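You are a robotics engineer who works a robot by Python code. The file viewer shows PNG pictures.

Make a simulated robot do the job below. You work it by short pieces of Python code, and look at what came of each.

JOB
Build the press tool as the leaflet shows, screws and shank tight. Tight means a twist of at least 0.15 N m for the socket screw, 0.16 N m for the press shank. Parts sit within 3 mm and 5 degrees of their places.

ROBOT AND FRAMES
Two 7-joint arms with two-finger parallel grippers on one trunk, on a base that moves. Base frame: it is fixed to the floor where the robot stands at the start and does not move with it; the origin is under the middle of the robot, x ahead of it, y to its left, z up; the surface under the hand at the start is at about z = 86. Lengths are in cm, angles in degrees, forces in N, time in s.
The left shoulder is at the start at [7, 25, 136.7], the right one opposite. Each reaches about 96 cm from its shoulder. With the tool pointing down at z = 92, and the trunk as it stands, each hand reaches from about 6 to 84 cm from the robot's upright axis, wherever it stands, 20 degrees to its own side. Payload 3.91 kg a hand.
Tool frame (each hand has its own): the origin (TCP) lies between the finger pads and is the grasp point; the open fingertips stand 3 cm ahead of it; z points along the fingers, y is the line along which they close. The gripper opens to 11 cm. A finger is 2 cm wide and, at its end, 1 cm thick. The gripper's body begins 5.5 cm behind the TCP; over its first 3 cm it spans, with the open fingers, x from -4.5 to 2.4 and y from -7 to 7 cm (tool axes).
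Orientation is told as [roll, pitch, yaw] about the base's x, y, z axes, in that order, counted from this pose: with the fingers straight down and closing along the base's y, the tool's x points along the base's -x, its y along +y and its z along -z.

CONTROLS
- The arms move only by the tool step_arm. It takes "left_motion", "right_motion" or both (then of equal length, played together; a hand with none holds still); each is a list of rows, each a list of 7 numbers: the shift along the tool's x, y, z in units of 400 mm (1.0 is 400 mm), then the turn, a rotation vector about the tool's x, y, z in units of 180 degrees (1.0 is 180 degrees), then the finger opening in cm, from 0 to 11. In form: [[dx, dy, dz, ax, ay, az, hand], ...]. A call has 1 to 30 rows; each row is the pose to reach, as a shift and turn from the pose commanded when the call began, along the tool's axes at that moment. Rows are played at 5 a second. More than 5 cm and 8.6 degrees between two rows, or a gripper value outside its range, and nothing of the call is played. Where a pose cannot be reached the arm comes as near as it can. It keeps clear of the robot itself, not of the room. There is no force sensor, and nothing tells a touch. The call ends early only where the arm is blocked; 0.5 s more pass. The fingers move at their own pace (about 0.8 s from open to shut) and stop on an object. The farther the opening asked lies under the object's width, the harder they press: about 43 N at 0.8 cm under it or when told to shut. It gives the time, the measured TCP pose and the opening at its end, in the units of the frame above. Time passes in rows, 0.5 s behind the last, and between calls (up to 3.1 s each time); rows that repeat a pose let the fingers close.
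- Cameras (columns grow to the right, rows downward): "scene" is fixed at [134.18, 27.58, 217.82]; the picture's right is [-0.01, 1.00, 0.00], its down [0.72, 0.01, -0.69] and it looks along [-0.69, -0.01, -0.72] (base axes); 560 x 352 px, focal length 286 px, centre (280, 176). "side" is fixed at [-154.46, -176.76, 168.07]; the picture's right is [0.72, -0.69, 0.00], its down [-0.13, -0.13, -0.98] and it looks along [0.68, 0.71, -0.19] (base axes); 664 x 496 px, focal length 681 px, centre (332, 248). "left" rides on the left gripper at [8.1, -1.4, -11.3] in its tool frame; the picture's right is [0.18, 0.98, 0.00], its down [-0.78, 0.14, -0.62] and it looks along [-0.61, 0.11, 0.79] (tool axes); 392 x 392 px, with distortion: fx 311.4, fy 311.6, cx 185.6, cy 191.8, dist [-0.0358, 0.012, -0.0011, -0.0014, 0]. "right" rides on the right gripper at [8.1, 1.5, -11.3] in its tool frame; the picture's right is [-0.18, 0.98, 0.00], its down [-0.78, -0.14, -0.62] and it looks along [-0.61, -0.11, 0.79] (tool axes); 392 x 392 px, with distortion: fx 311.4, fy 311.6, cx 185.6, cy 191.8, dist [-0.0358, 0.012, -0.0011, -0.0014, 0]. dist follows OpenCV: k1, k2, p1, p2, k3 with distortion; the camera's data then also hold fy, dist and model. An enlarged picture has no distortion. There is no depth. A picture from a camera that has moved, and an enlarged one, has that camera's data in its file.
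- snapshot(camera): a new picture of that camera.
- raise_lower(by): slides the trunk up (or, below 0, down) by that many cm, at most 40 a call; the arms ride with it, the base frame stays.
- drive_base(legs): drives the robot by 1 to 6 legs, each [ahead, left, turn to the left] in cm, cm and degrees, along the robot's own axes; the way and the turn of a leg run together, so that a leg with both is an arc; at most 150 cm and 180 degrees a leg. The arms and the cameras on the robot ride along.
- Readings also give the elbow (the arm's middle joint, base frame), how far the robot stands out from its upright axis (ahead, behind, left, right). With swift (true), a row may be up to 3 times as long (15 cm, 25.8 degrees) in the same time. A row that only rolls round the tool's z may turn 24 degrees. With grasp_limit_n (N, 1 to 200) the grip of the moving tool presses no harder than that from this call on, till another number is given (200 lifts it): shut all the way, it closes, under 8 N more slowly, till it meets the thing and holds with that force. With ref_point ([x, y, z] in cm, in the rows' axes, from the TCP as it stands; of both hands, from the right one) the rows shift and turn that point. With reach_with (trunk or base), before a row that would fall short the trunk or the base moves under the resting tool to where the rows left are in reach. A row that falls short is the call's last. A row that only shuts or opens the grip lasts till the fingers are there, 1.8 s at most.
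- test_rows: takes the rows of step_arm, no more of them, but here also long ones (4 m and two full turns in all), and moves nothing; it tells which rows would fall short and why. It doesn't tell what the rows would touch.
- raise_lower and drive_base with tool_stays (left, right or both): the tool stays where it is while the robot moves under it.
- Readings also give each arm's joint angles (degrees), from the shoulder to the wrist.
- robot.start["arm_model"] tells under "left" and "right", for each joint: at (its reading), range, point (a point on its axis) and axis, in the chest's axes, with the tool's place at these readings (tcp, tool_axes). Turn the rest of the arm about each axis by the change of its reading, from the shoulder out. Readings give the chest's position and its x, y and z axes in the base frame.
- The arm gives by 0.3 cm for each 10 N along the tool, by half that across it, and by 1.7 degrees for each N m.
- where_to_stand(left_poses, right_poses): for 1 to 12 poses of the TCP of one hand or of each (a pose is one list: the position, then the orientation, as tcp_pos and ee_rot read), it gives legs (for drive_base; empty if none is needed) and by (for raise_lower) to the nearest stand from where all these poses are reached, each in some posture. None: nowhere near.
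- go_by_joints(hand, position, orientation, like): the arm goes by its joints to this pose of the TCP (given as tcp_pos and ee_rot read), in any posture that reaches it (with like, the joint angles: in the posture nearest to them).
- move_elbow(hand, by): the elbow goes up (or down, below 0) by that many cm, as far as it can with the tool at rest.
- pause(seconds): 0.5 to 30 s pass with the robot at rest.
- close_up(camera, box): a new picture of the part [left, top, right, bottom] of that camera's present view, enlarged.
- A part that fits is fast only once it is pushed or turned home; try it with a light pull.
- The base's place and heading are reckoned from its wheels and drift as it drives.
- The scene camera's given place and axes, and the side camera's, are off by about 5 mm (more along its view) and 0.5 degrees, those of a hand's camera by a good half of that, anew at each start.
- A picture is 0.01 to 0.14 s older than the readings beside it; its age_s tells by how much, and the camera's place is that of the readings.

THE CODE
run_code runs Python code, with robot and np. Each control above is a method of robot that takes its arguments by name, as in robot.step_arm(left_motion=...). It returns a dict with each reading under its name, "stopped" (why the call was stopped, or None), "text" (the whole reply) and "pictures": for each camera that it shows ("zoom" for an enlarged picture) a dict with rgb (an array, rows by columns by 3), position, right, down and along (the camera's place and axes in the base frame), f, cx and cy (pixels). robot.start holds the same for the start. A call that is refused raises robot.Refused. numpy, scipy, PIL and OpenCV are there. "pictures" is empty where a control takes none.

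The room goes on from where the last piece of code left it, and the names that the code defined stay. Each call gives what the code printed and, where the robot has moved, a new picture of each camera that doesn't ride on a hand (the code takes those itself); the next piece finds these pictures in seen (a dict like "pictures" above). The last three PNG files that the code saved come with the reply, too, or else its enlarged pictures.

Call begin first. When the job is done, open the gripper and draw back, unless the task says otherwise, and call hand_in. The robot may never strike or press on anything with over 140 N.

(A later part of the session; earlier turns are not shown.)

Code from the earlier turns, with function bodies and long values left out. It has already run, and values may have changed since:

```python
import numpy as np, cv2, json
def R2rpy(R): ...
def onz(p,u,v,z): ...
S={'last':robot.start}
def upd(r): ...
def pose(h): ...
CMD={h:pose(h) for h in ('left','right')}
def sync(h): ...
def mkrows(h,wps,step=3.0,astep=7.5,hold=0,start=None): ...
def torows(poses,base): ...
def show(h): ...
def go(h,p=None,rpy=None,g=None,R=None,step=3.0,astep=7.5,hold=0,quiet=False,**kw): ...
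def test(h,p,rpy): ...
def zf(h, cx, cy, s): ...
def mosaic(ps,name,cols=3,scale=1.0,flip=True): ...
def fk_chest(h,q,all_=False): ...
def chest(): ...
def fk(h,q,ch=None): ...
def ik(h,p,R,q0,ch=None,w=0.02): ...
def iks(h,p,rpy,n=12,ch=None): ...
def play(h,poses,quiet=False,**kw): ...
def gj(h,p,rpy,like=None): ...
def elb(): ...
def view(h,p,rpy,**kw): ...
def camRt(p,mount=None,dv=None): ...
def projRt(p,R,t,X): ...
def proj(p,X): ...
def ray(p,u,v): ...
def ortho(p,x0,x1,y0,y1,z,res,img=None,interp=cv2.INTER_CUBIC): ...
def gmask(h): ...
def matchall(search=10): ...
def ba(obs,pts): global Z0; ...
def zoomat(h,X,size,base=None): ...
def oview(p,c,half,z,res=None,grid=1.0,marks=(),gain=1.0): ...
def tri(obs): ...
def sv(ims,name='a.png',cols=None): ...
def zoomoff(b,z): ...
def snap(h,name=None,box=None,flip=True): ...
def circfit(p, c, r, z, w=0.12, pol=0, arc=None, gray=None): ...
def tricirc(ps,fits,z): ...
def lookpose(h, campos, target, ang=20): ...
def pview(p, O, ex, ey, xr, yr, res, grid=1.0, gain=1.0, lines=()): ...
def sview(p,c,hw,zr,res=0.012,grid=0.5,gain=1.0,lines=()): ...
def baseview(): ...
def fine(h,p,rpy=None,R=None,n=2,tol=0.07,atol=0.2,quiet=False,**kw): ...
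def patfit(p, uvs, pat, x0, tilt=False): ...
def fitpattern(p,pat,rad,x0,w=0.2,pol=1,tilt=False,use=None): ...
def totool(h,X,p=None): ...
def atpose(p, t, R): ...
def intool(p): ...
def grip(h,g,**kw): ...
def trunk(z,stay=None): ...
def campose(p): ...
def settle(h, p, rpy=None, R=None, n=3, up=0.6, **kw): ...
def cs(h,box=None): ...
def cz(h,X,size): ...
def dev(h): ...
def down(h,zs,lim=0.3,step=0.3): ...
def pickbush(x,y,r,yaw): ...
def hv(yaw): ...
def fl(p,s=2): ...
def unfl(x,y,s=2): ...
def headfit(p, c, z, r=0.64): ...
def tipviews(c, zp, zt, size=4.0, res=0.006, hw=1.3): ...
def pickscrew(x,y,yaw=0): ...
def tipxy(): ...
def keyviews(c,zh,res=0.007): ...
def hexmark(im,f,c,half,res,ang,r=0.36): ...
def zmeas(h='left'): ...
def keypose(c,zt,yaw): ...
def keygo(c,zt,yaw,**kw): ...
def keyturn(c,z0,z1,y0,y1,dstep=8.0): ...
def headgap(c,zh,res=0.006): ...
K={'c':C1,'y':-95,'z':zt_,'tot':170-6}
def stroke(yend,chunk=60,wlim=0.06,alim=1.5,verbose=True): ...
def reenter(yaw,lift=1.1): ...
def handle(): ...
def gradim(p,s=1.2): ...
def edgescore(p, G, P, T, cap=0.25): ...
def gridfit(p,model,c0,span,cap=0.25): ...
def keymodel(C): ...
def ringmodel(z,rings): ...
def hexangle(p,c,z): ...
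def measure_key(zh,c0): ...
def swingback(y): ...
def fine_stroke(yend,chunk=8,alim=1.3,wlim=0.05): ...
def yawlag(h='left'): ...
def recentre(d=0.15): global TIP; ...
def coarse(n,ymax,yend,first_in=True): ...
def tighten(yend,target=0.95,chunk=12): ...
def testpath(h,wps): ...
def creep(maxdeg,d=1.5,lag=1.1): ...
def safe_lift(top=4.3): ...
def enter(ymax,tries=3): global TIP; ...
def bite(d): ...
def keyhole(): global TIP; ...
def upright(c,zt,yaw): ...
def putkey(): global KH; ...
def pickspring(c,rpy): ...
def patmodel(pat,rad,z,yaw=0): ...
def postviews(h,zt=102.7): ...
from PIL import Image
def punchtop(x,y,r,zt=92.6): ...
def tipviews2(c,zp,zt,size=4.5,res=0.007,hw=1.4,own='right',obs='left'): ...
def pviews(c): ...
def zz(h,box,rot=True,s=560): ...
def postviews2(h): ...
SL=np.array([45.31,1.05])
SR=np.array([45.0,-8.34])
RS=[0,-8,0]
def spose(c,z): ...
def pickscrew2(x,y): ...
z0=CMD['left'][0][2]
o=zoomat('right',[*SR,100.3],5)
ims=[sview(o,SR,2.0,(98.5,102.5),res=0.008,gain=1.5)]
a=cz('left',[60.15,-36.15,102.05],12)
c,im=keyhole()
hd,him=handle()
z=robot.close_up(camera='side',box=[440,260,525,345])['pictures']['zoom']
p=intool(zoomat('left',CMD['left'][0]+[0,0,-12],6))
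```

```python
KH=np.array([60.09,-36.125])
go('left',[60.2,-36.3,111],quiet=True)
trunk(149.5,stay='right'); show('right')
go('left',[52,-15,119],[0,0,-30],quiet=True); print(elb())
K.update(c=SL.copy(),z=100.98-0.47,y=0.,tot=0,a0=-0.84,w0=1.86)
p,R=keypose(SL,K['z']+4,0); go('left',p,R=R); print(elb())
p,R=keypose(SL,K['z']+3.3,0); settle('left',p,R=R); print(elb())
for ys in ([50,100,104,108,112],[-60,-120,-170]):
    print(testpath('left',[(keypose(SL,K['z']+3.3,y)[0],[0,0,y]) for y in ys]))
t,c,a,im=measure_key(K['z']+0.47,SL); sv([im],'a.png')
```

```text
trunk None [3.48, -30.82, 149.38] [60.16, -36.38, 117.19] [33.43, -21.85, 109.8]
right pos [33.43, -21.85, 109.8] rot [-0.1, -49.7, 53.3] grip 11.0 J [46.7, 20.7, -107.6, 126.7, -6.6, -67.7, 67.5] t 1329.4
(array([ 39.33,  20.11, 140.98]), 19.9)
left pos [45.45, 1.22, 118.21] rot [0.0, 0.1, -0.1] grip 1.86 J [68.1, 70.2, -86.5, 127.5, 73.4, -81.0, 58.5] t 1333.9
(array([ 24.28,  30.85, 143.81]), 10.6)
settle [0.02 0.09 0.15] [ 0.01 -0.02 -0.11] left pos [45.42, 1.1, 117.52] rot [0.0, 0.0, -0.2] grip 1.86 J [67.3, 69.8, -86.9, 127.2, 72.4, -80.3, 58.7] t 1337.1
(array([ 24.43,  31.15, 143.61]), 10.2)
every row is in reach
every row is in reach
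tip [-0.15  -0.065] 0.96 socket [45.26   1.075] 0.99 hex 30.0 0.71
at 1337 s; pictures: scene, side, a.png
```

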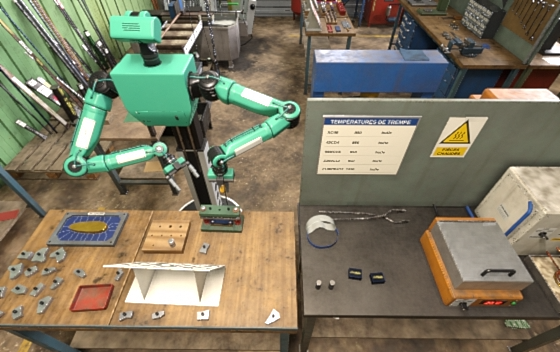

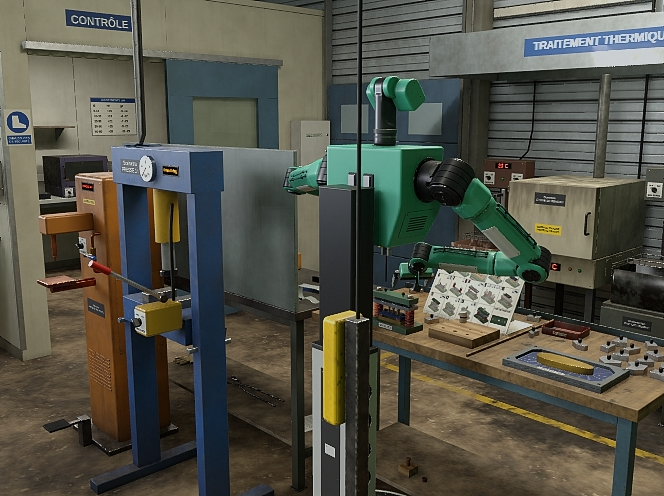

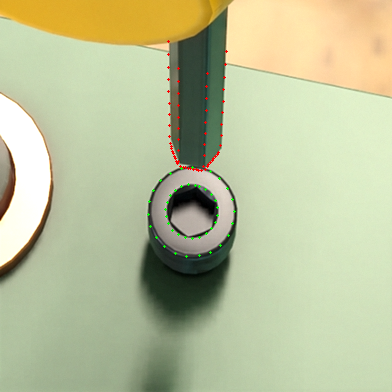

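```python
TIP=t; K['c']=c
keyturn(K['c'],K['z']+3.3,K['z']+3.3,0,92); K['y']=92
LOG=[]
ok=enter(108); print(ok,elb())
ims=[headgap(K['c'],K['z']+0.47)]
if ok:
    print(coarse(1,108,-215)); ims.append(headgap(K['c'],K['z']+0.47))
sv(ims+LOG[-1:],'a.png',3); print(K,elb())
```

```text
tip [-0.09  -0.065] 0.91 socket [45.335  1.075] 0.97 hex 3.0 0.8
tip [-0.105 -0.07 ] 0.92 socket [45.255  1.15 ] 0.92 hex 58.0 0.8
enter 58.0 -0.06 offset -0.04
True (array([ 24.55,  30.81, 141.88]), 10.4)
stroke done 266 0.19 [ 0.02 -0.02  0.05] [-0.5 -0.3  0.2]
True
{'c': array([45.255,  1.15 ]), 'y': -215, 'z': np.float64(100.41520833333333), 'tot': np.float64(266.0), 'a0': -0.84, 'w0': 1.86} (array([ 25.96,  30.56, 145.4 ]), 9.8)
at 1352 s; pictures: scene, side, a.png
```

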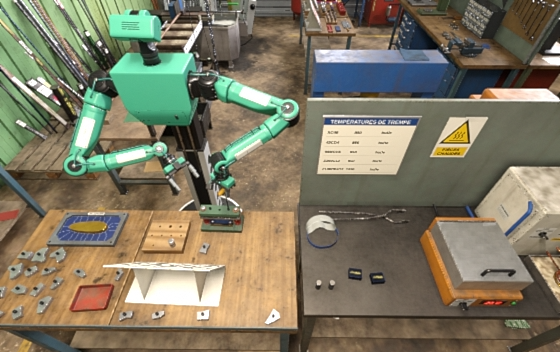

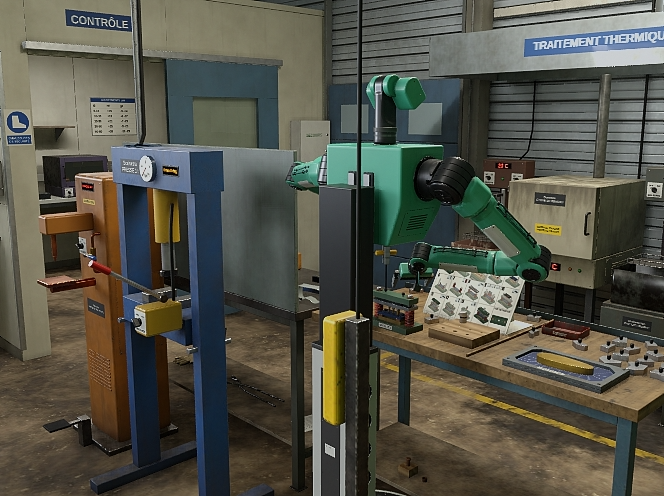

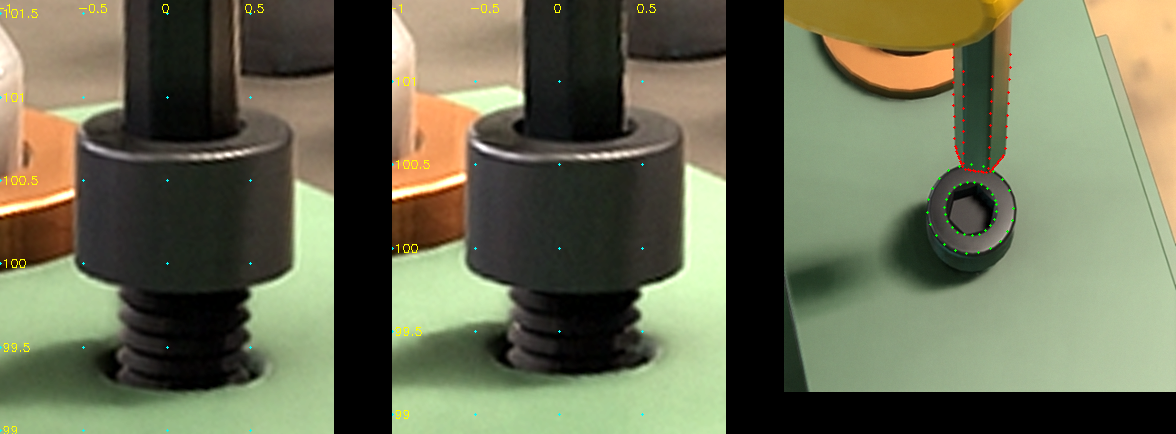

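```python
LOG=[]
print(coarse(4,108,-215,first_in=False))
sv([headgap(K['c'],K['z']+0.47)]+LOG[-1:],'a.png',2); print(K,elb())
```

```text
tip [-0.06   0.065] 0.88 socket [45.295  1.145] 0.94 hex 29.0 0.81
tip [-0.03  0.07] 0.95 socket [45.265  1.06 ] 0.97 hex 28.0 0.85
enter 88.0 -0.02 offset -0.01
stroke done 562 0.08 [-0.03 -0.1  -0.08] [0.1 0.2 0. ]
tip [-0.06  0.04] 0.88 socket [45.32   1.045] 0.94 hex 29.0 0.8
tip [-0.05   0.035] 0.89 socket [45.24  1.07] 0.93 hex 34.0 0.8
enter 94.0 0.0 offset -0.06
stroke done 864 -0.11 [ 0.11 -0.03  0.02] [-0.2 -0.1 -0.1]
tip [-0.02   0.035] 0.94 socket [45.265  0.995] 0.97 hex 32.0 0.8
tip [-0.035  0.02 ] 0.86 socket [45.28   1.055] 0.91 hex 31.0 0.83
enter 91.0 0.11 offset -0.12
stroke done 1163 -0.13 [ 0.13  0.01 -0.1 ] [ 0.2  0.2 -0.1]
tip [0.02 0.04] 0.96 socket [45.34   0.995] 0.97 hex 40.0 0.81
tip [0.005 0.03 ] 0.88 socket [45.26  1.08] 0.9 hex 34.0 0.79
tip [0.03 0.04] 0.91 socket [45.245  1.065] 0.96 hex 41.0 0.81
enter 101.0 0.02 offset -0.06
stroke done 1472 -0.05 [ 0.02 -0.13 -0.06] [-0.1 -0.1  0. ]
True
{'c': array([45.245,  1.065]), 'y': -215, 'z': np.float64(99.98673611111106), 'tot': np.float64(1472.0), 'a0': -0.84, 'w0': 1.86} (array([ 28.55,  29.7 , 149.28]), 9.6)
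at 1452 s; pictures: scene, side, a.png
```

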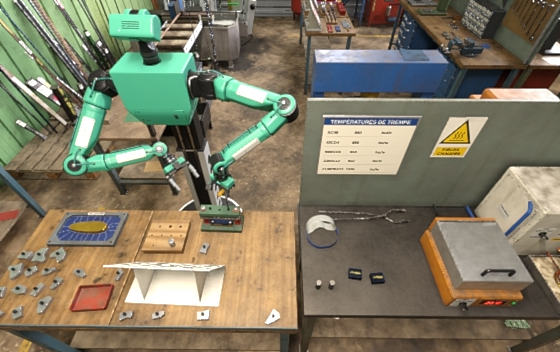

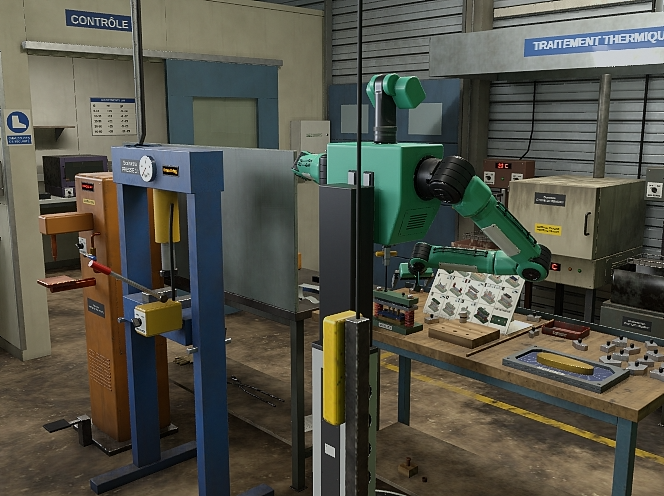

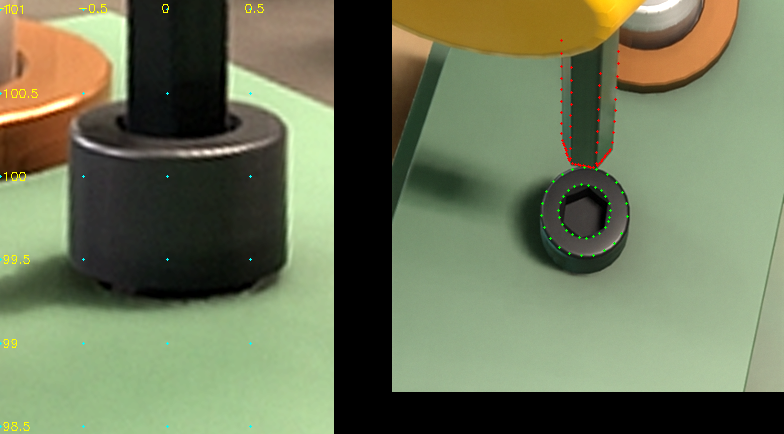

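```python
def fine(yend,d=4,lag=0.9):
    out=[]
    while K['y']>yend+1e-6:
        dd=min(d,K['y']-yend); y1=K['y']-dd; z1=K['z']-0.125*dd/360
        keyturn(K['c'],K['z'],z1,K['y'],y1); K['tot']+=dd; K['y'],K['z']=y1,z1
        l=float(yawlag()); w=S['last']['left_grip_width']; out.append((round(y1),l,w))
        if l>lag or w>K['w0']+0.04: print(out[-12:],'tot',round(K['tot'])); return True
    print(out[-6:],'tot',round(K['tot'])); return False
swingback(106); ok=enter(108); recentre(); print(ok,elb())
r=fine(K['y']-130,d=10,lag=0.7)
if not r: r=fine(-215,d=4,lag=0.9)
print(r,dev('left'),handle()[0],elb())
sv([headgap(K['c'],K['z']+0.47)],'a.png',2)
```

```text
tip [-0.035  0.03 ] 0.89 socket [45.3  1.1] 0.94 hex 36.0 0.79
enter 96.0 -0.07 offset -0.09
True (array([ 26.35,  30.58, 145.36]), 9.6)
[(16, -0.01, 1.86), (6, -0.04, 1.86), (-4, 0.2, 1.86), (-14, -0.08, 1.86), (-24, 0.18, 1.86), (-34, -0.08, 1.86)] tot 1595
[(-198, 0.25, 1.86), (-202, 0.16, 1.86), (-206, 0.07, 1.86), (-210, -0.23, 1.86), (-214, -0.11, 1.86), (-215, 0.08, 1.86)] tot 1776
False (array([ 0.18, -0.13,  0.04]), array([-0.1,  0.3,  0.1])) (-0.59,) (array([ 29.5 ,  29.39, 150.63]), 9.7)
at 1505 s; pictures: scene, side, a.png
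```

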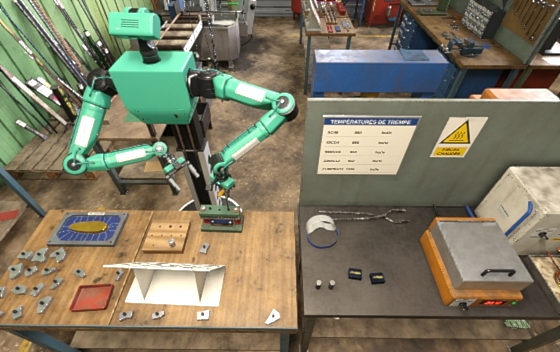

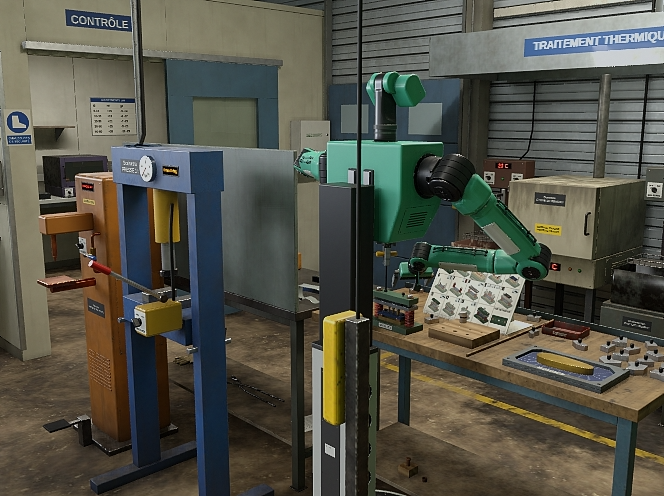

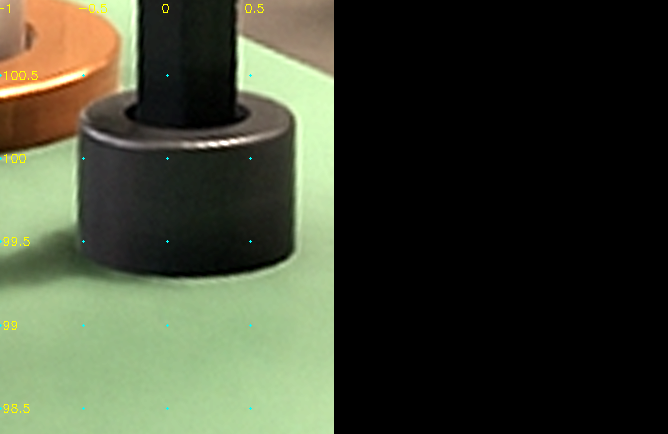

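```python
swingback(106); ok=enter(108); recentre(); print(ok,elb())
r=fine(-215,d=3,lag=0.9)
print(r,dev('left'),handle()[0],elb())
sv([headgap(K['c'],K['z']+0.47)],'a.png',2)
```

```text
tip [0.025 0.055] 0.93 socket [45.325  1.09 ] 0.95 hex 33.0 0.76
tip [-0.005  0.05 ] 0.87 socket [45.245  1.105] 0.91 hex 30.0 0.78
enter 90.0 -0.05 offset -0.01
True (array([ 26.79,  30.14, 146.1 ]), 9.8)
[(-42, 0.74, 1.86), (-45, 0.58, 1.86), (-48, 0.63, 1.86), (-51, 0.49, 1.87), (-54, 0.74, 1.87), (-57, 0.65, 1.87), (-60, 0.7, 1.87), (-63, 0.75, 1.87), (-66, 0.84, 1.87), (-69, 0.83, 1.87), (-72, 0.87, 1.87), (-75, 1.07, 1.87)] tot 1934
True (array([ 0.18, -0.13,  0.08]), array([-0.3,  0.1,  1.1])) (-0.17,) (array([ 28.51,  30.  , 149.16]), 9.3)
at 1550 s; pictures: scene, side, a.png
```

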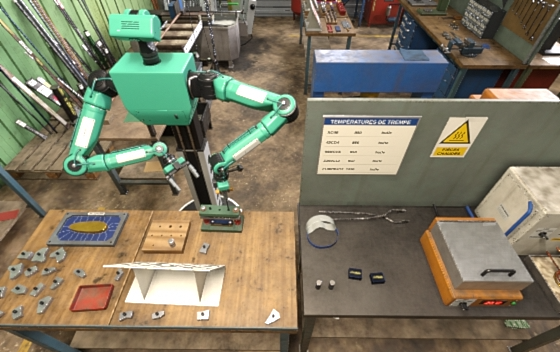

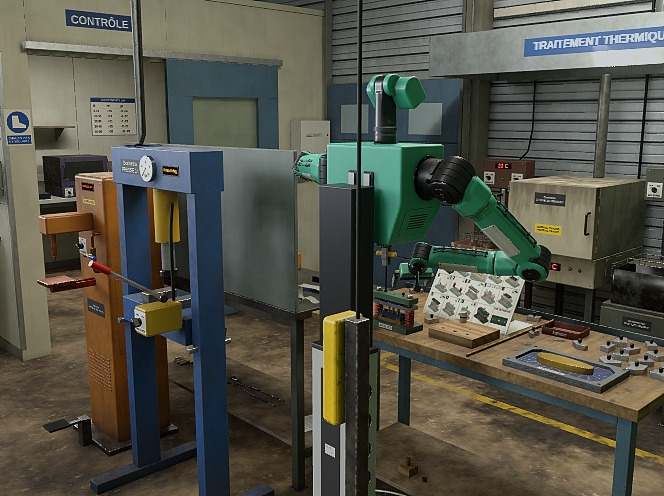

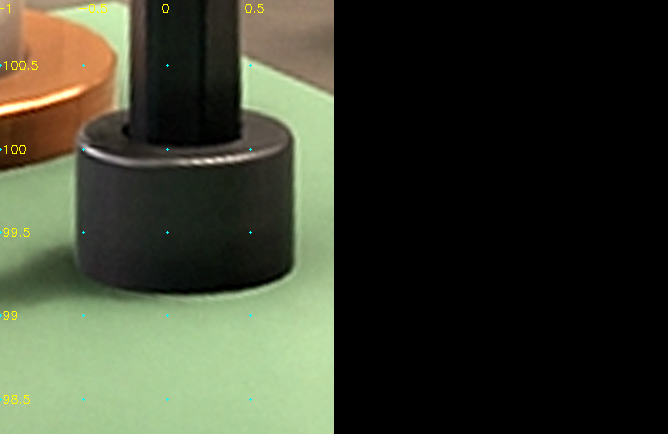

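```python
print(creep(12,d=2,lag=1.25))
ims=safe_lift(); sv(ims,'a.png',2); show('left')
```

```text
[(-77, None, 1.19, 1.87), (-79, None, 1.28, 1.93)]
True
unloaded (-73, None, np.float64(-0.68), 1.86)
rose 0.97
left pos [45.28, 1.15, 114.35] rot [-0.1, -0.4, -73.2] grip 1.86 J [90.9, 65.8, -120.6, 124.9, 72.1, -65.3, -10.1] t 1554.4
at 1554 s; pictures: scene, side, a.png
```

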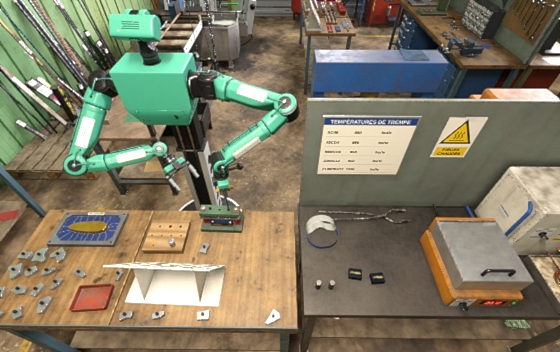

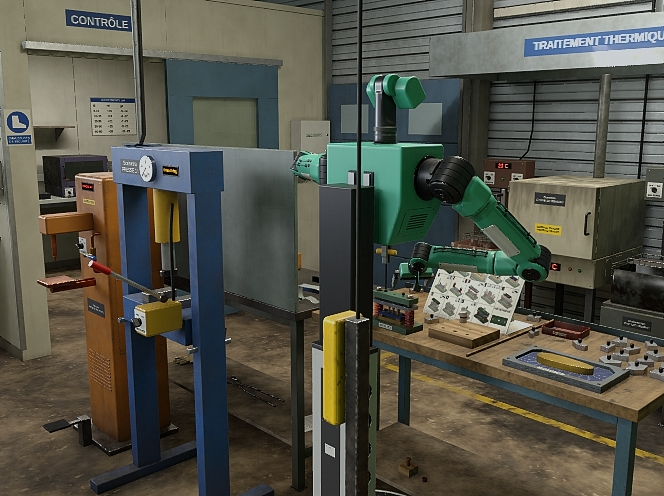

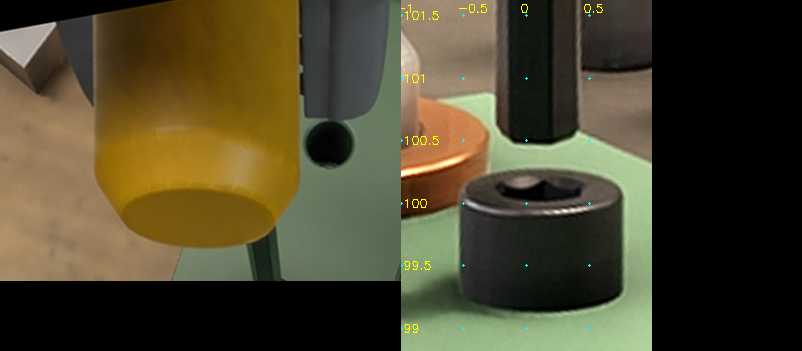

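```python
KLEFT=dict(K)
keygo(K['c'],K['z']+4.3,K['y'])
y0=K['y']; K.update(c=SR.copy(),z=100.95-0.47,tot=0)
keygo(K['c'],K['z']+3.6,y0); keyturn(K['c'],K['z']+3.6,K['z']+3.6,y0,70); K['y']=70
p,R=keypose(K['c'],K['z']+3.3,70); settle('left',p,R=R); print(elb())
LOG=[]
ok=enter(92); print(ok,elb()); show('left')
ims=[headgap(K['c'],K['z']+0.47)]
if ok:
    print(coarse(1,92,-225)); ims.append(headgap(K['c'],K['z']+0.47))
sv(ims+LOG[-1:],'a.png',3); print(K,elb()); show('left')
```

```text
settle [0.02 0.03 0.11] [-0.21  0.25  0.01] left pos [44.88, -8.41, 117.32] rot [-0.2, 0.2, 70.0] grip 1.86 J [80.3, 55.1, -104.7, 128.0, 71.0, -75.7, 146.1] t 1563.9
(array([ 33.89,  25.77, 146.24]), 13.3)
tip [-0.06   0.055] 0.89 socket [44.96  -8.365] 0.94 hex 58.0 0.82
enter 58.0 0.0 offset -0.03
True (array([ 34.84,  25.03, 144.65]), 14.1)
left pos [45.23, -8.43, 114.18] rot [0.1, 0.0, 58.3] grip 1.86 J [78.9, 53.5, -107.8, 125.6, 68.2, -72.8, 134.8] t 1567.3
stroke done 276 -0.16 [ 0.   -0.04  0.09] [-0.1 -0.2 -0.1]
True
{'c': array([44.96 , -8.365]), 'y': -225, 'z': np.float64(100.38173611111111), 'tot': np.float64(276.0), 'a0': -0.84, 'w0': 1.86} (array([ 37.72,  23.28, 151.28]), 16.4)
left pos [44.96, -8.4, 114.12] rot [-0.1, 0.2, 134.9] grip 1.86 J [94.0, 48.8, -126.0, 126.0, 70.9, -62.1, -144.0] t 1575.9
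at 1576 s; pictures: scene, side, a.png
```

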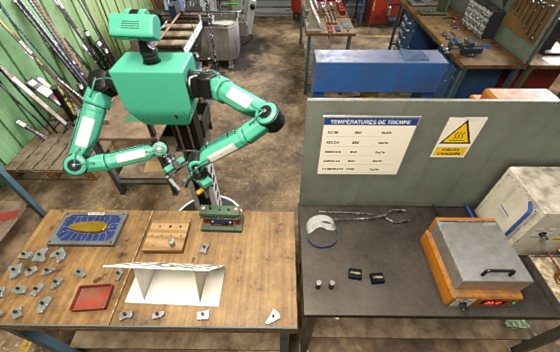

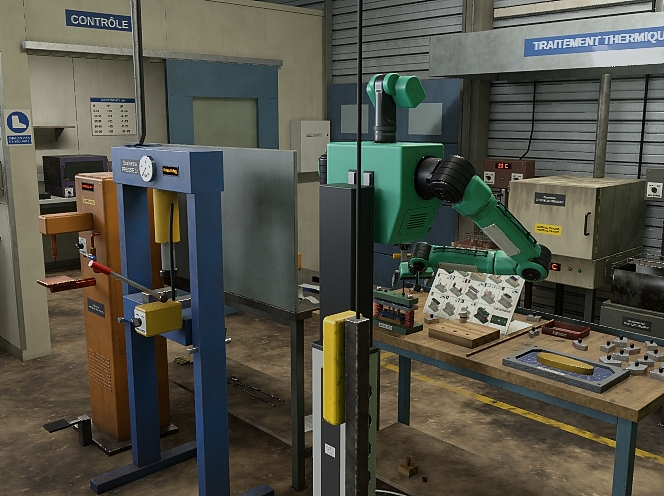

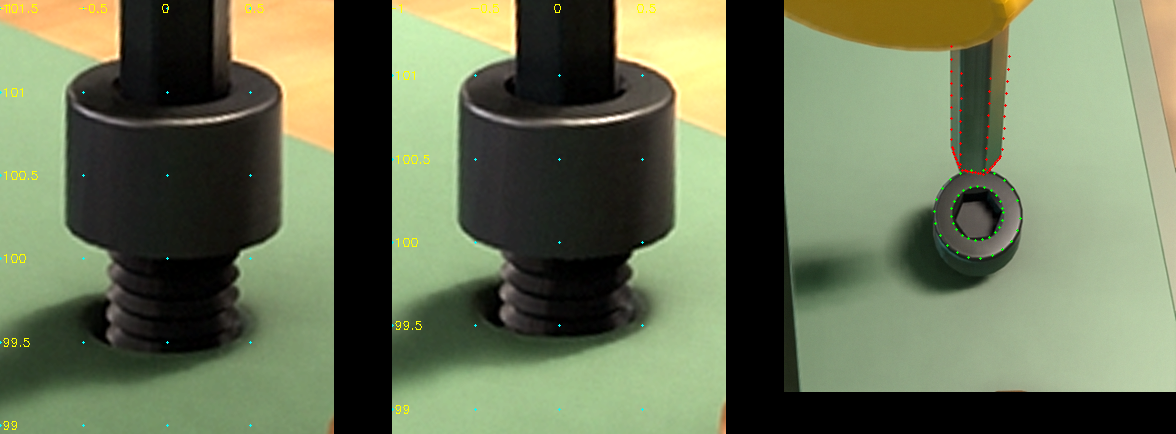

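```python
LOG=[]
print(coarse(4,92,-225,first_in=False))
sv([headgap(K['c'],K['z']+0.47)]+LOG[-1:],'a.png',2); print(K,elb()); show('left')
```

```text
tip [-0.015  0.035] 0.95 socket [44.95  -8.405] 0.97 hex 26.0 0.81
enter 86.0 -0.07 offset 0.06
stroke done 580 0.24 [-0.05 -0.16 -0.04] [ 0.3 -0.3  0.2]
tip [-0.02   0.015] 0.93 socket [44.91 -8.35] 0.94 hex 22.0 0.81
enter 82.0 -0.06 offset 0.03
stroke done 880 0.06 [ 0.13 -0.11 -0.21] [ 0.  -0.3  0.1]
tip [-0.02  0.03] 0.9 socket [44.9  -8.34] 0.94 hex 24.0 0.79
enter 84.0 0.06 offset -0.03
stroke done 1182 -0.15 [ 0.02  0.01 -0.03] [-0.1 -0.4 -0.2]
tip [-0.005  0.05 ] 0.94 socket [44.935 -8.375] 0.95 hex 25.0 0.81
enter 85.0 0.04 offset -0.07
stroke done 1485 -0.04 [-0.04 -0.09  0.04] [ 0.1 -0.  -0. ]
True
{'c': array([44.935, -8.375]), 'y': -225, 'z': np.float64(99.95222222222216), 'tot': np.float64(1485.0), 'a0': -0.84, 'w0': 1.86} (array([ 37.93,  22.94, 150.69]), 16.8)
left pos [44.9, -8.46, 113.64] rot [-0.1, -0.1, 135.0] grip 1.86 J [94.4, 48.4, -126.5, 125.8, 71.3, -61.9, -143.5] t 1670.8
at 1671 s; pictures: scene, side, a.png
```

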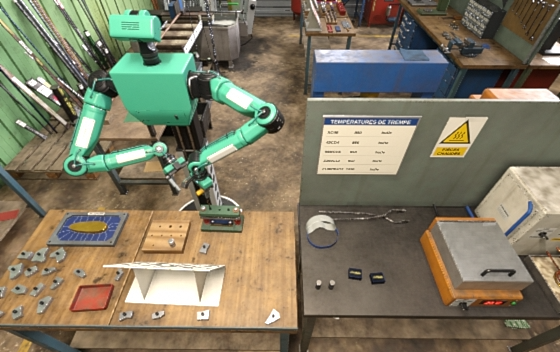

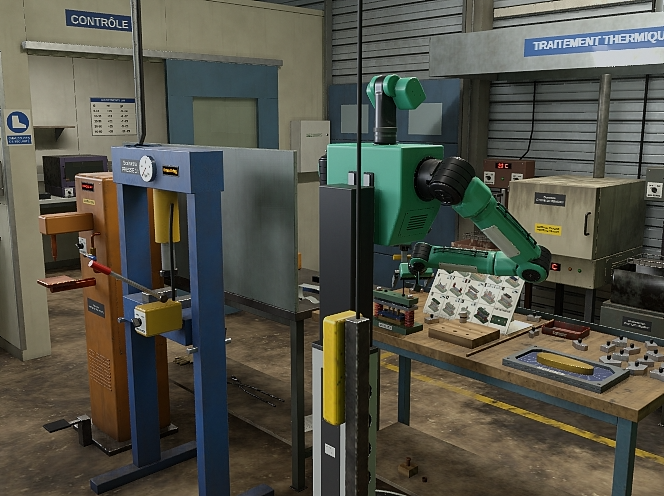

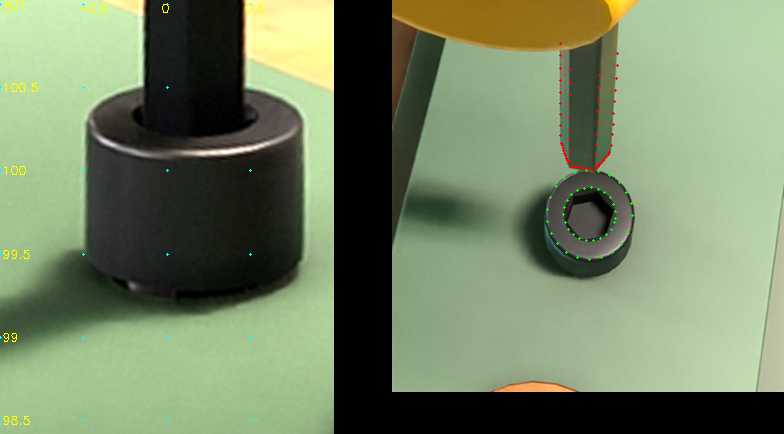

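```python
swingback(90); ok=enter(92); recentre(); print(ok,elb())
r=fine(K['y']-150,d=10,lag=0.7)
if not r: r=fine(-225,d=4,lag=0.9)
print(r,dev('left'),handle()[0],elb())
if not r:
    swingback(90); ok=enter(92); recentre(); print(ok,elb())
    r=fine(-225,d=3,lag=0.9)
    print(r,dev('left'),handle()[0],elb())
sv([headgap(K['c'],K['z']+0.47)],'a.png',2)
```

```text
tip [ 0.01 -0.02] 0.84 socket [44.83 -8.34] 0.91 hex 20.0 0.69
tip [-0.035 -0.02 ] 0.9 socket [44.885 -8.285] 0.9 hex 31.0 0.83
enter 91.0 0.04 offset -0.06
True (array([ 33.42,  25.68, 142.52]), 13.3)
[(-9, -0.11, 1.86), (-19, -0.09, 1.86), (-29, 0.02, 1.86), (-39, 0.28, 1.86), (-49, -0.14, 1.86), (-59, 0.03, 1.86)] tot 1628
[(-207, -0.22, 1.86), (-211, -0.07, 1.86), (-215, -0.2, 1.86), (-219, -0.2, 1.86), (-223, 0.08, 1.86), (-225, 0.19, 1.86)] tot 1794
False (array([-0.07, -0.12,  0.05]), array([ 0. , -0.4,  0.2])) (-0.76,) (array([ 37.41,  23.07, 150.81]), 16.5)
tip [-0.075  0.085] 0.98 socket [44.905 -8.43 ] 0.97 hex 24.0 0.8
tip [-0.095  0.08 ] 0.89 socket [44.905 -8.315] 0.91 hex 21.0 0.82
tip [-0.105  0.085] 0.89 socket [44.91  -8.305] 0.95 hex 19.0 0.82
enter 79.0 0.03 offset 0.02
True (array([ 33.47,  25.51, 142.31]), 13.5)
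[(-56, 0.62, 1.86), (-59, 0.47, 1.86), (-62, 0.58, 1.86), (-65, 0.38, 1.86), (-68, 0.46, 1.86), (-71, 0.5, 1.87), (-74, 0.57, 1.87), (-77, 0.59, 1.87), (-80, 0.6, 1.87), (-83, 0.75, 1.87), (-86, 0.8, 1.87), (-89, 1.36, 1.9)] tot 1955
True (array([-0.05, -0.16,  0.03]), array([-0.2, -0. ,  1.4])) (0.51,) (array([ 36.27,  24.35, 147.92]), 15.0)
at 1769 s; pictures: scene, side, a.png
```

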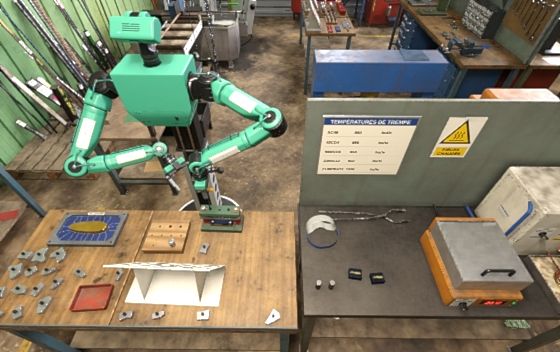

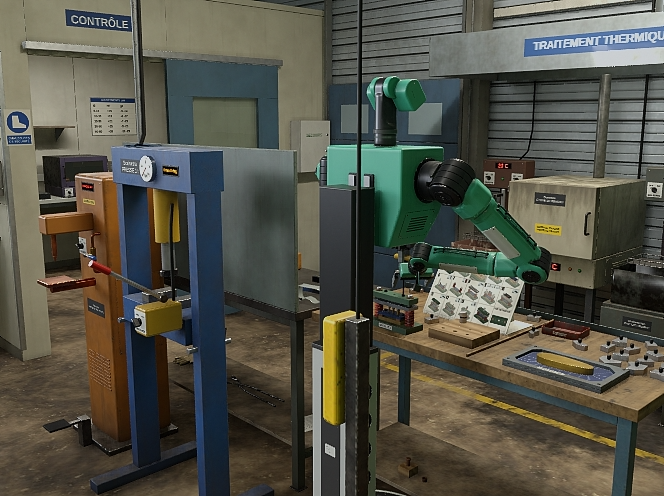

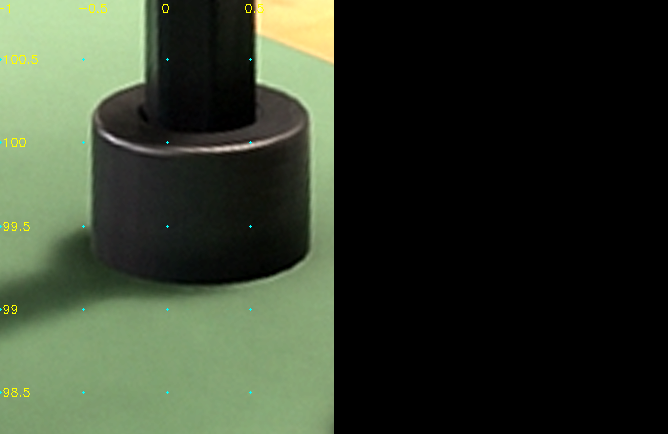

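```python
def safe_lift2():
    out=[]
    for i in range(8):
        r=bite(-1.0); out.append((r[0],float(r[2]),r[3]))
        if r[2]<0.2 and r[3]<1.88: break
    print(out)
    assert r[3]<1.89
    z0=zmeas()
    keygo(K['c'],K['z']+0.25,K['y'],step=0.3); z1=zmeas(); print('rose',round(z1-z0,2),yawlag())
    keygo(K['c'],K['z']+0.9,K['y'],step=0.3); z1=zmeas(); hd,im=handle()
    print('rose',round(z1-z0,2),hd); 
    o=zoomat('right',[K['c'][0],K['c'][1],K['z']+0.6],3.5)
    return [im,sview(o,K['c'],1.0,(K['z']-1,K['z']+1.8),res=0.008,grid=0.5,gain=1.8)]
sv(safe_lift2(),'a.png',2); show('left')
```

```text
[(-88, 0.38, 1.9), (-87, -0.16, 1.9), (-86, -0.55, 1.88), (-85, -0.46, 1.87)]
rose -0.02 -0.36
rose 0.88 (-0.67,)
left pos [45.0, -8.44, 114.36] rot [0.1, 0.2, -85.1] grip 1.87 J [88.9, 51.9, -117.6, 126.9, 71.1, -68.2, -5.8] t 1772.4
at 1772 s; pictures: scene, side, a.png
```

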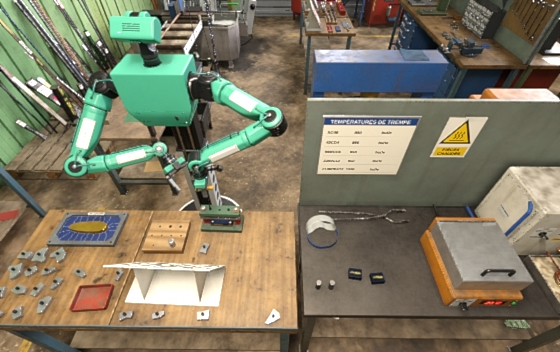

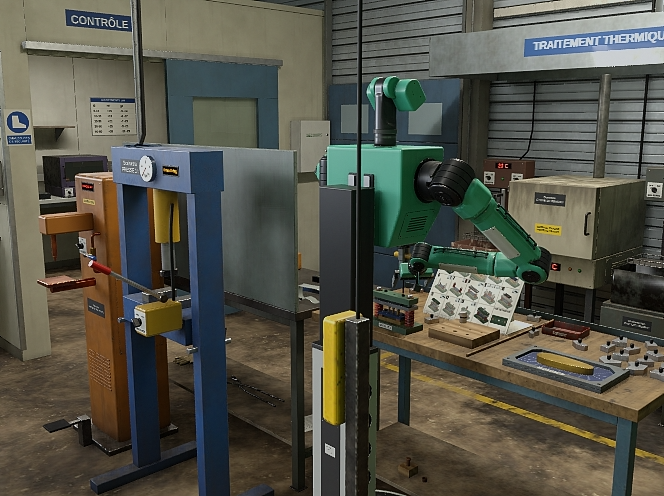

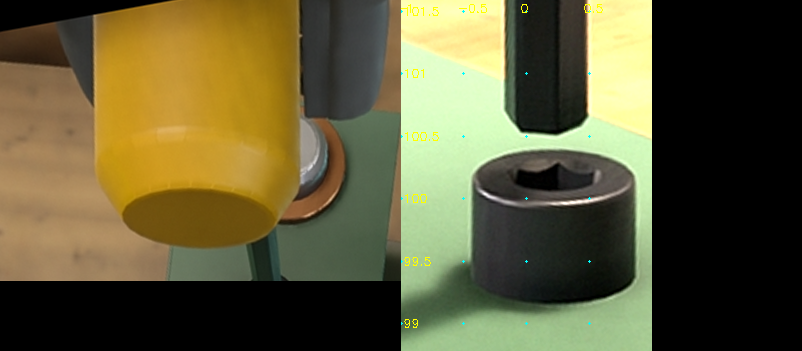

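```python
KRIGHT=dict(K)
keygo(K['c'],K['z']+4.0,K['y'])
y0=K['y']; K.update(c=KLEFT['c'].copy(),z=KLEFT['z'],tot=0)
keygo(K['c'],K['z']+3.6,y0); keyturn(K['c'],K['z']+3.6,K['z']+3.6,y0,-73); K['y']=-73
p,R=keypose(K['c'],K['z']+3.3,-73); settle('left',p,R=R); print(elb())
LOG=[]
ok=enter(-50); print(ok,elb(),K['y'])
if ok:
    print(creep(40,d=1.5,lag=1.05))
sv([headgap(K['c'],K['z']+0.47)]+LOG[-1:],'a.png',2)
```

```text
settle [ 0.02 -0.04  0.07] [ 0.03 -0.42 -0.  ] left pos [45.21, 1.09, 116.85] rot [-0.2, 0.1, -73.0] grip 1.87 J [91.0, 67.5, -116.8, 126.6, 74.2, -69.3, -11.0] t 1777.8
(array([ 27.18,  30.43, 149.79]), 9.4)
tip [-0.03   0.075] 0.93 socket [45.43  1.05] 0.9 hex 48.0 0.82
tip [-0.055  0.07 ] 0.94 socket [45.45  1.07] 0.95 hex 52.0 0.81
enter -68.0 0.03 offset 0.04
True (array([ 28.3 ,  29.77, 148.27]), 9.6) -68.0
[(-70, None, 0.15, 1.87), (-71, None, 0.02, 1.87), (-72, None, 0.06, 1.87), (-74, None, 0.1, 1.87), (-76, None, 0.55, 1.87), (-77, None, 0.96, 1.87), (-78, None, 1.56, 1.9)]
True
at 1785 s; pictures: scene, side, a.png
```

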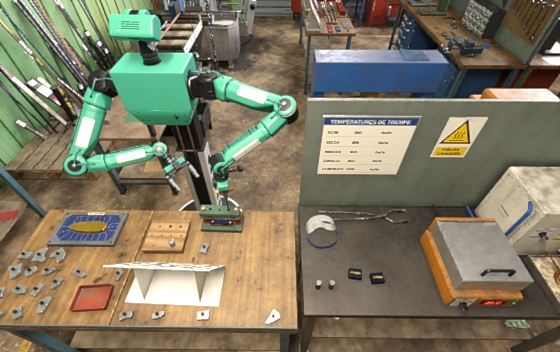

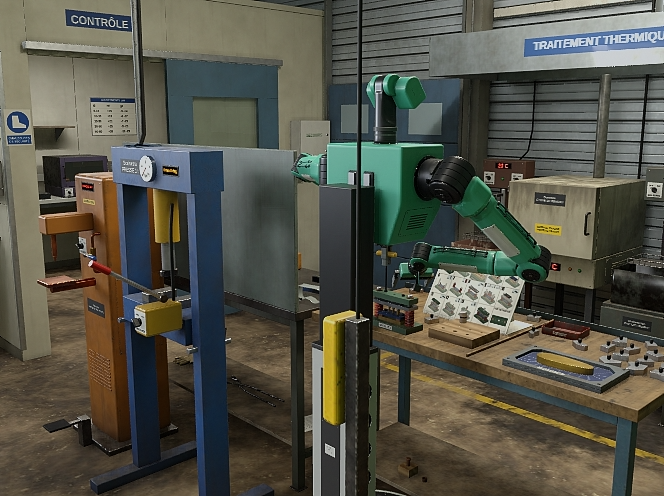

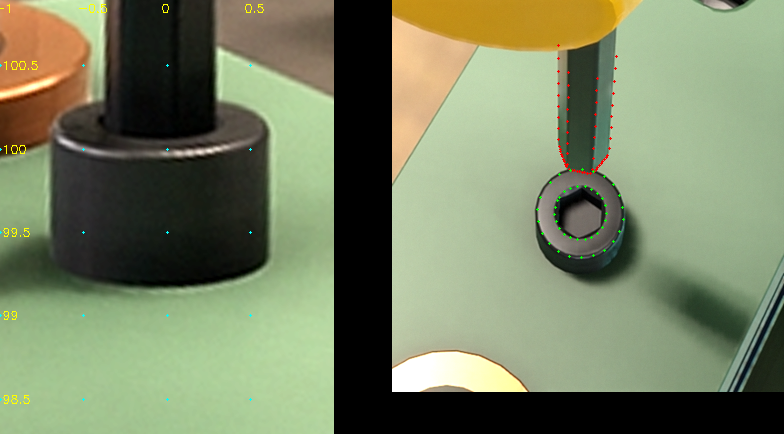

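```python
ims=safe_lift2()
keygo(K['c'],K['z']+4.3,K['y'])
go('left',[52,-15,119],[0,0,-85],quiet=True); print(elb())
go('left',[60.1,-36.1,116],[0,0,-90],quiet=True)
trunk(143,stay='both')
p,R=upright(KH,93.0,-90); go('left',p+[0,0,2],R=R,quiet=True); settle('left',p,R=R)
c,im=keyhole(); sv(ims+[im],'a.png',3); print(S['last']['left_grip_width'])
```

```text
[(-78, 0.63, 1.9), (-76, 0.21, 1.9), (-76, -0.0, 1.86)]
rose 0.0 0.0
rose 0.05 (-0.17,)
(array([ 41.9 ,  18.42, 150.3 ]), 22.4)
trunk None [3.46, -30.77, 142.77] [60.12, -36.03, 115.92] [33.47, -21.95, 109.78]
settle [ 0.13 -0.1  -0.02] [-0.06 -0.08 -0.28] left pos [59.98, -36.13, 106.57] rot [-0.2, -0.3, -89.8] grip 0.0 J [83.8, 7.6, -107.4, 82.4, 86.1, -70.9, -13.2] t 1799.5
[-0.695 -0.465] 0.17463865695633332 [ 60.215 -36.17 ] 0.9822291114654867
0.0
at 1800 s; pictures: scene, side, a.png
```

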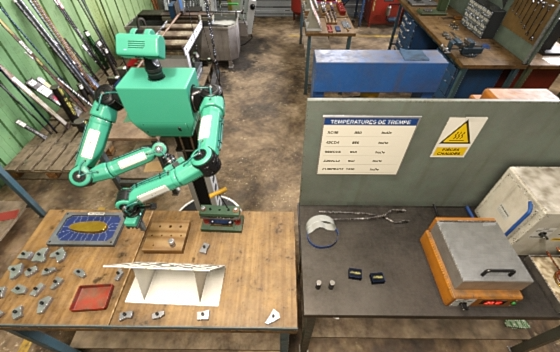

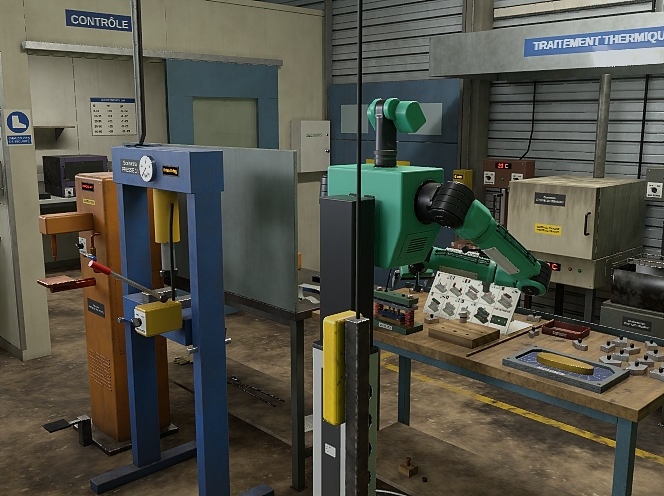

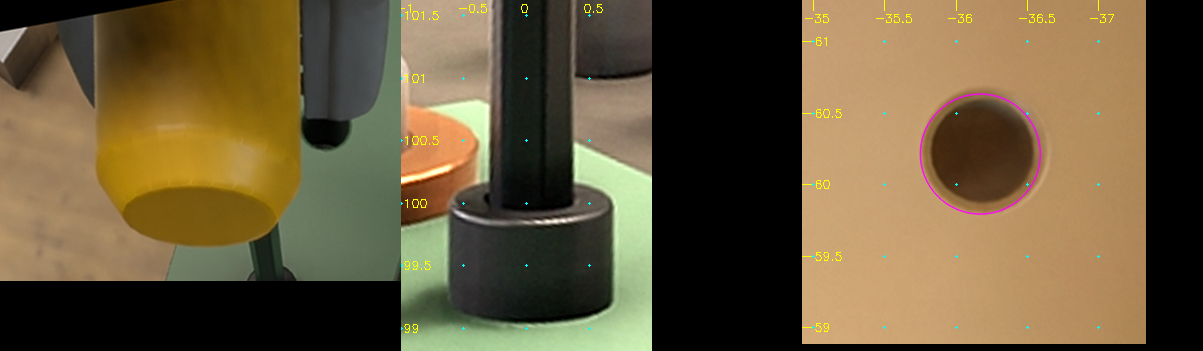

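```python
z=robot.close_up(camera='scene',box=[180,165,275,250])['pictures']['zoom']; Image.fromarray(z['rgb']).save('c.png')
b=snap('right'); Image.fromarray(np.ascontiguousarray(b['rgb'][::-1,::-1])).resize((784,784)).save('b.png')
z=robot.close_up(camera='side',box=[350,235,450,335])['pictures']['zoom']; Image.fromarray(z['rgb']).save('a.png')
```

```text
at 1800 s; pictures: c.png, b.png, a.png
```

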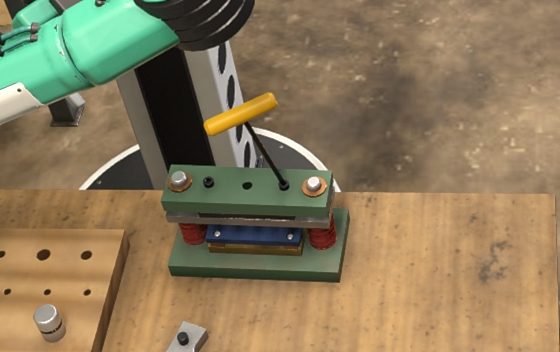

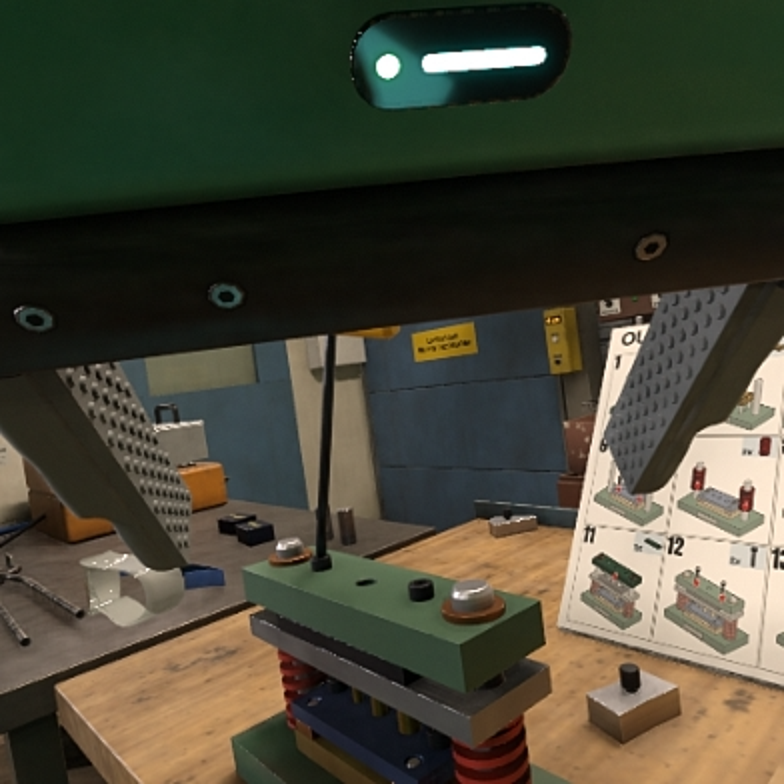

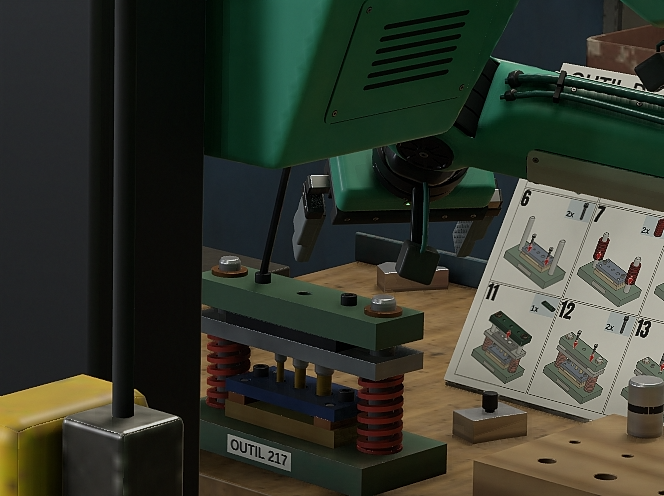

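```python
print(S['last']['left_elbow'],S['last']['right_elbow'])
zs=robot.close_up(camera='scene',box=[195,170,255,230])['pictures']['zoom']; print(zs['rgb'].shape)
Image.fromarray(zs['rgb']).resize((zs['rgb'].shape[1]*2,zs['rgb'].shape[0]*2),Image.LANCZOS).save('c.png')
o=zoomat('right',[45.3,0,105],16)
sv([sview(o,SL,5,(96,118),res=0.025,grid=1,gain=1.3)],'a.png')
o2=zoomat('right',[*SL,100.5],4); 
oo=camRt(o)[1]; d=np.array([SL[0]-oo[0],SL[1]-oo[1]]); d/=np.linalg.norm(d); print('right dir',np.round([d[1],-d[0]],2))
sv([sview(o2,SL,2.2,(98.5,103),res=0.007,grid=0.5,gain=1.8)],'b.png')
```

```text
[49.61, -2.56, 137.74] [39.22, -67.32, 118.01]
(352, 560, 3)
right dir [ 0.84 -0.54]
at 1800 s; pictures: c.png, a.png, b.png
```

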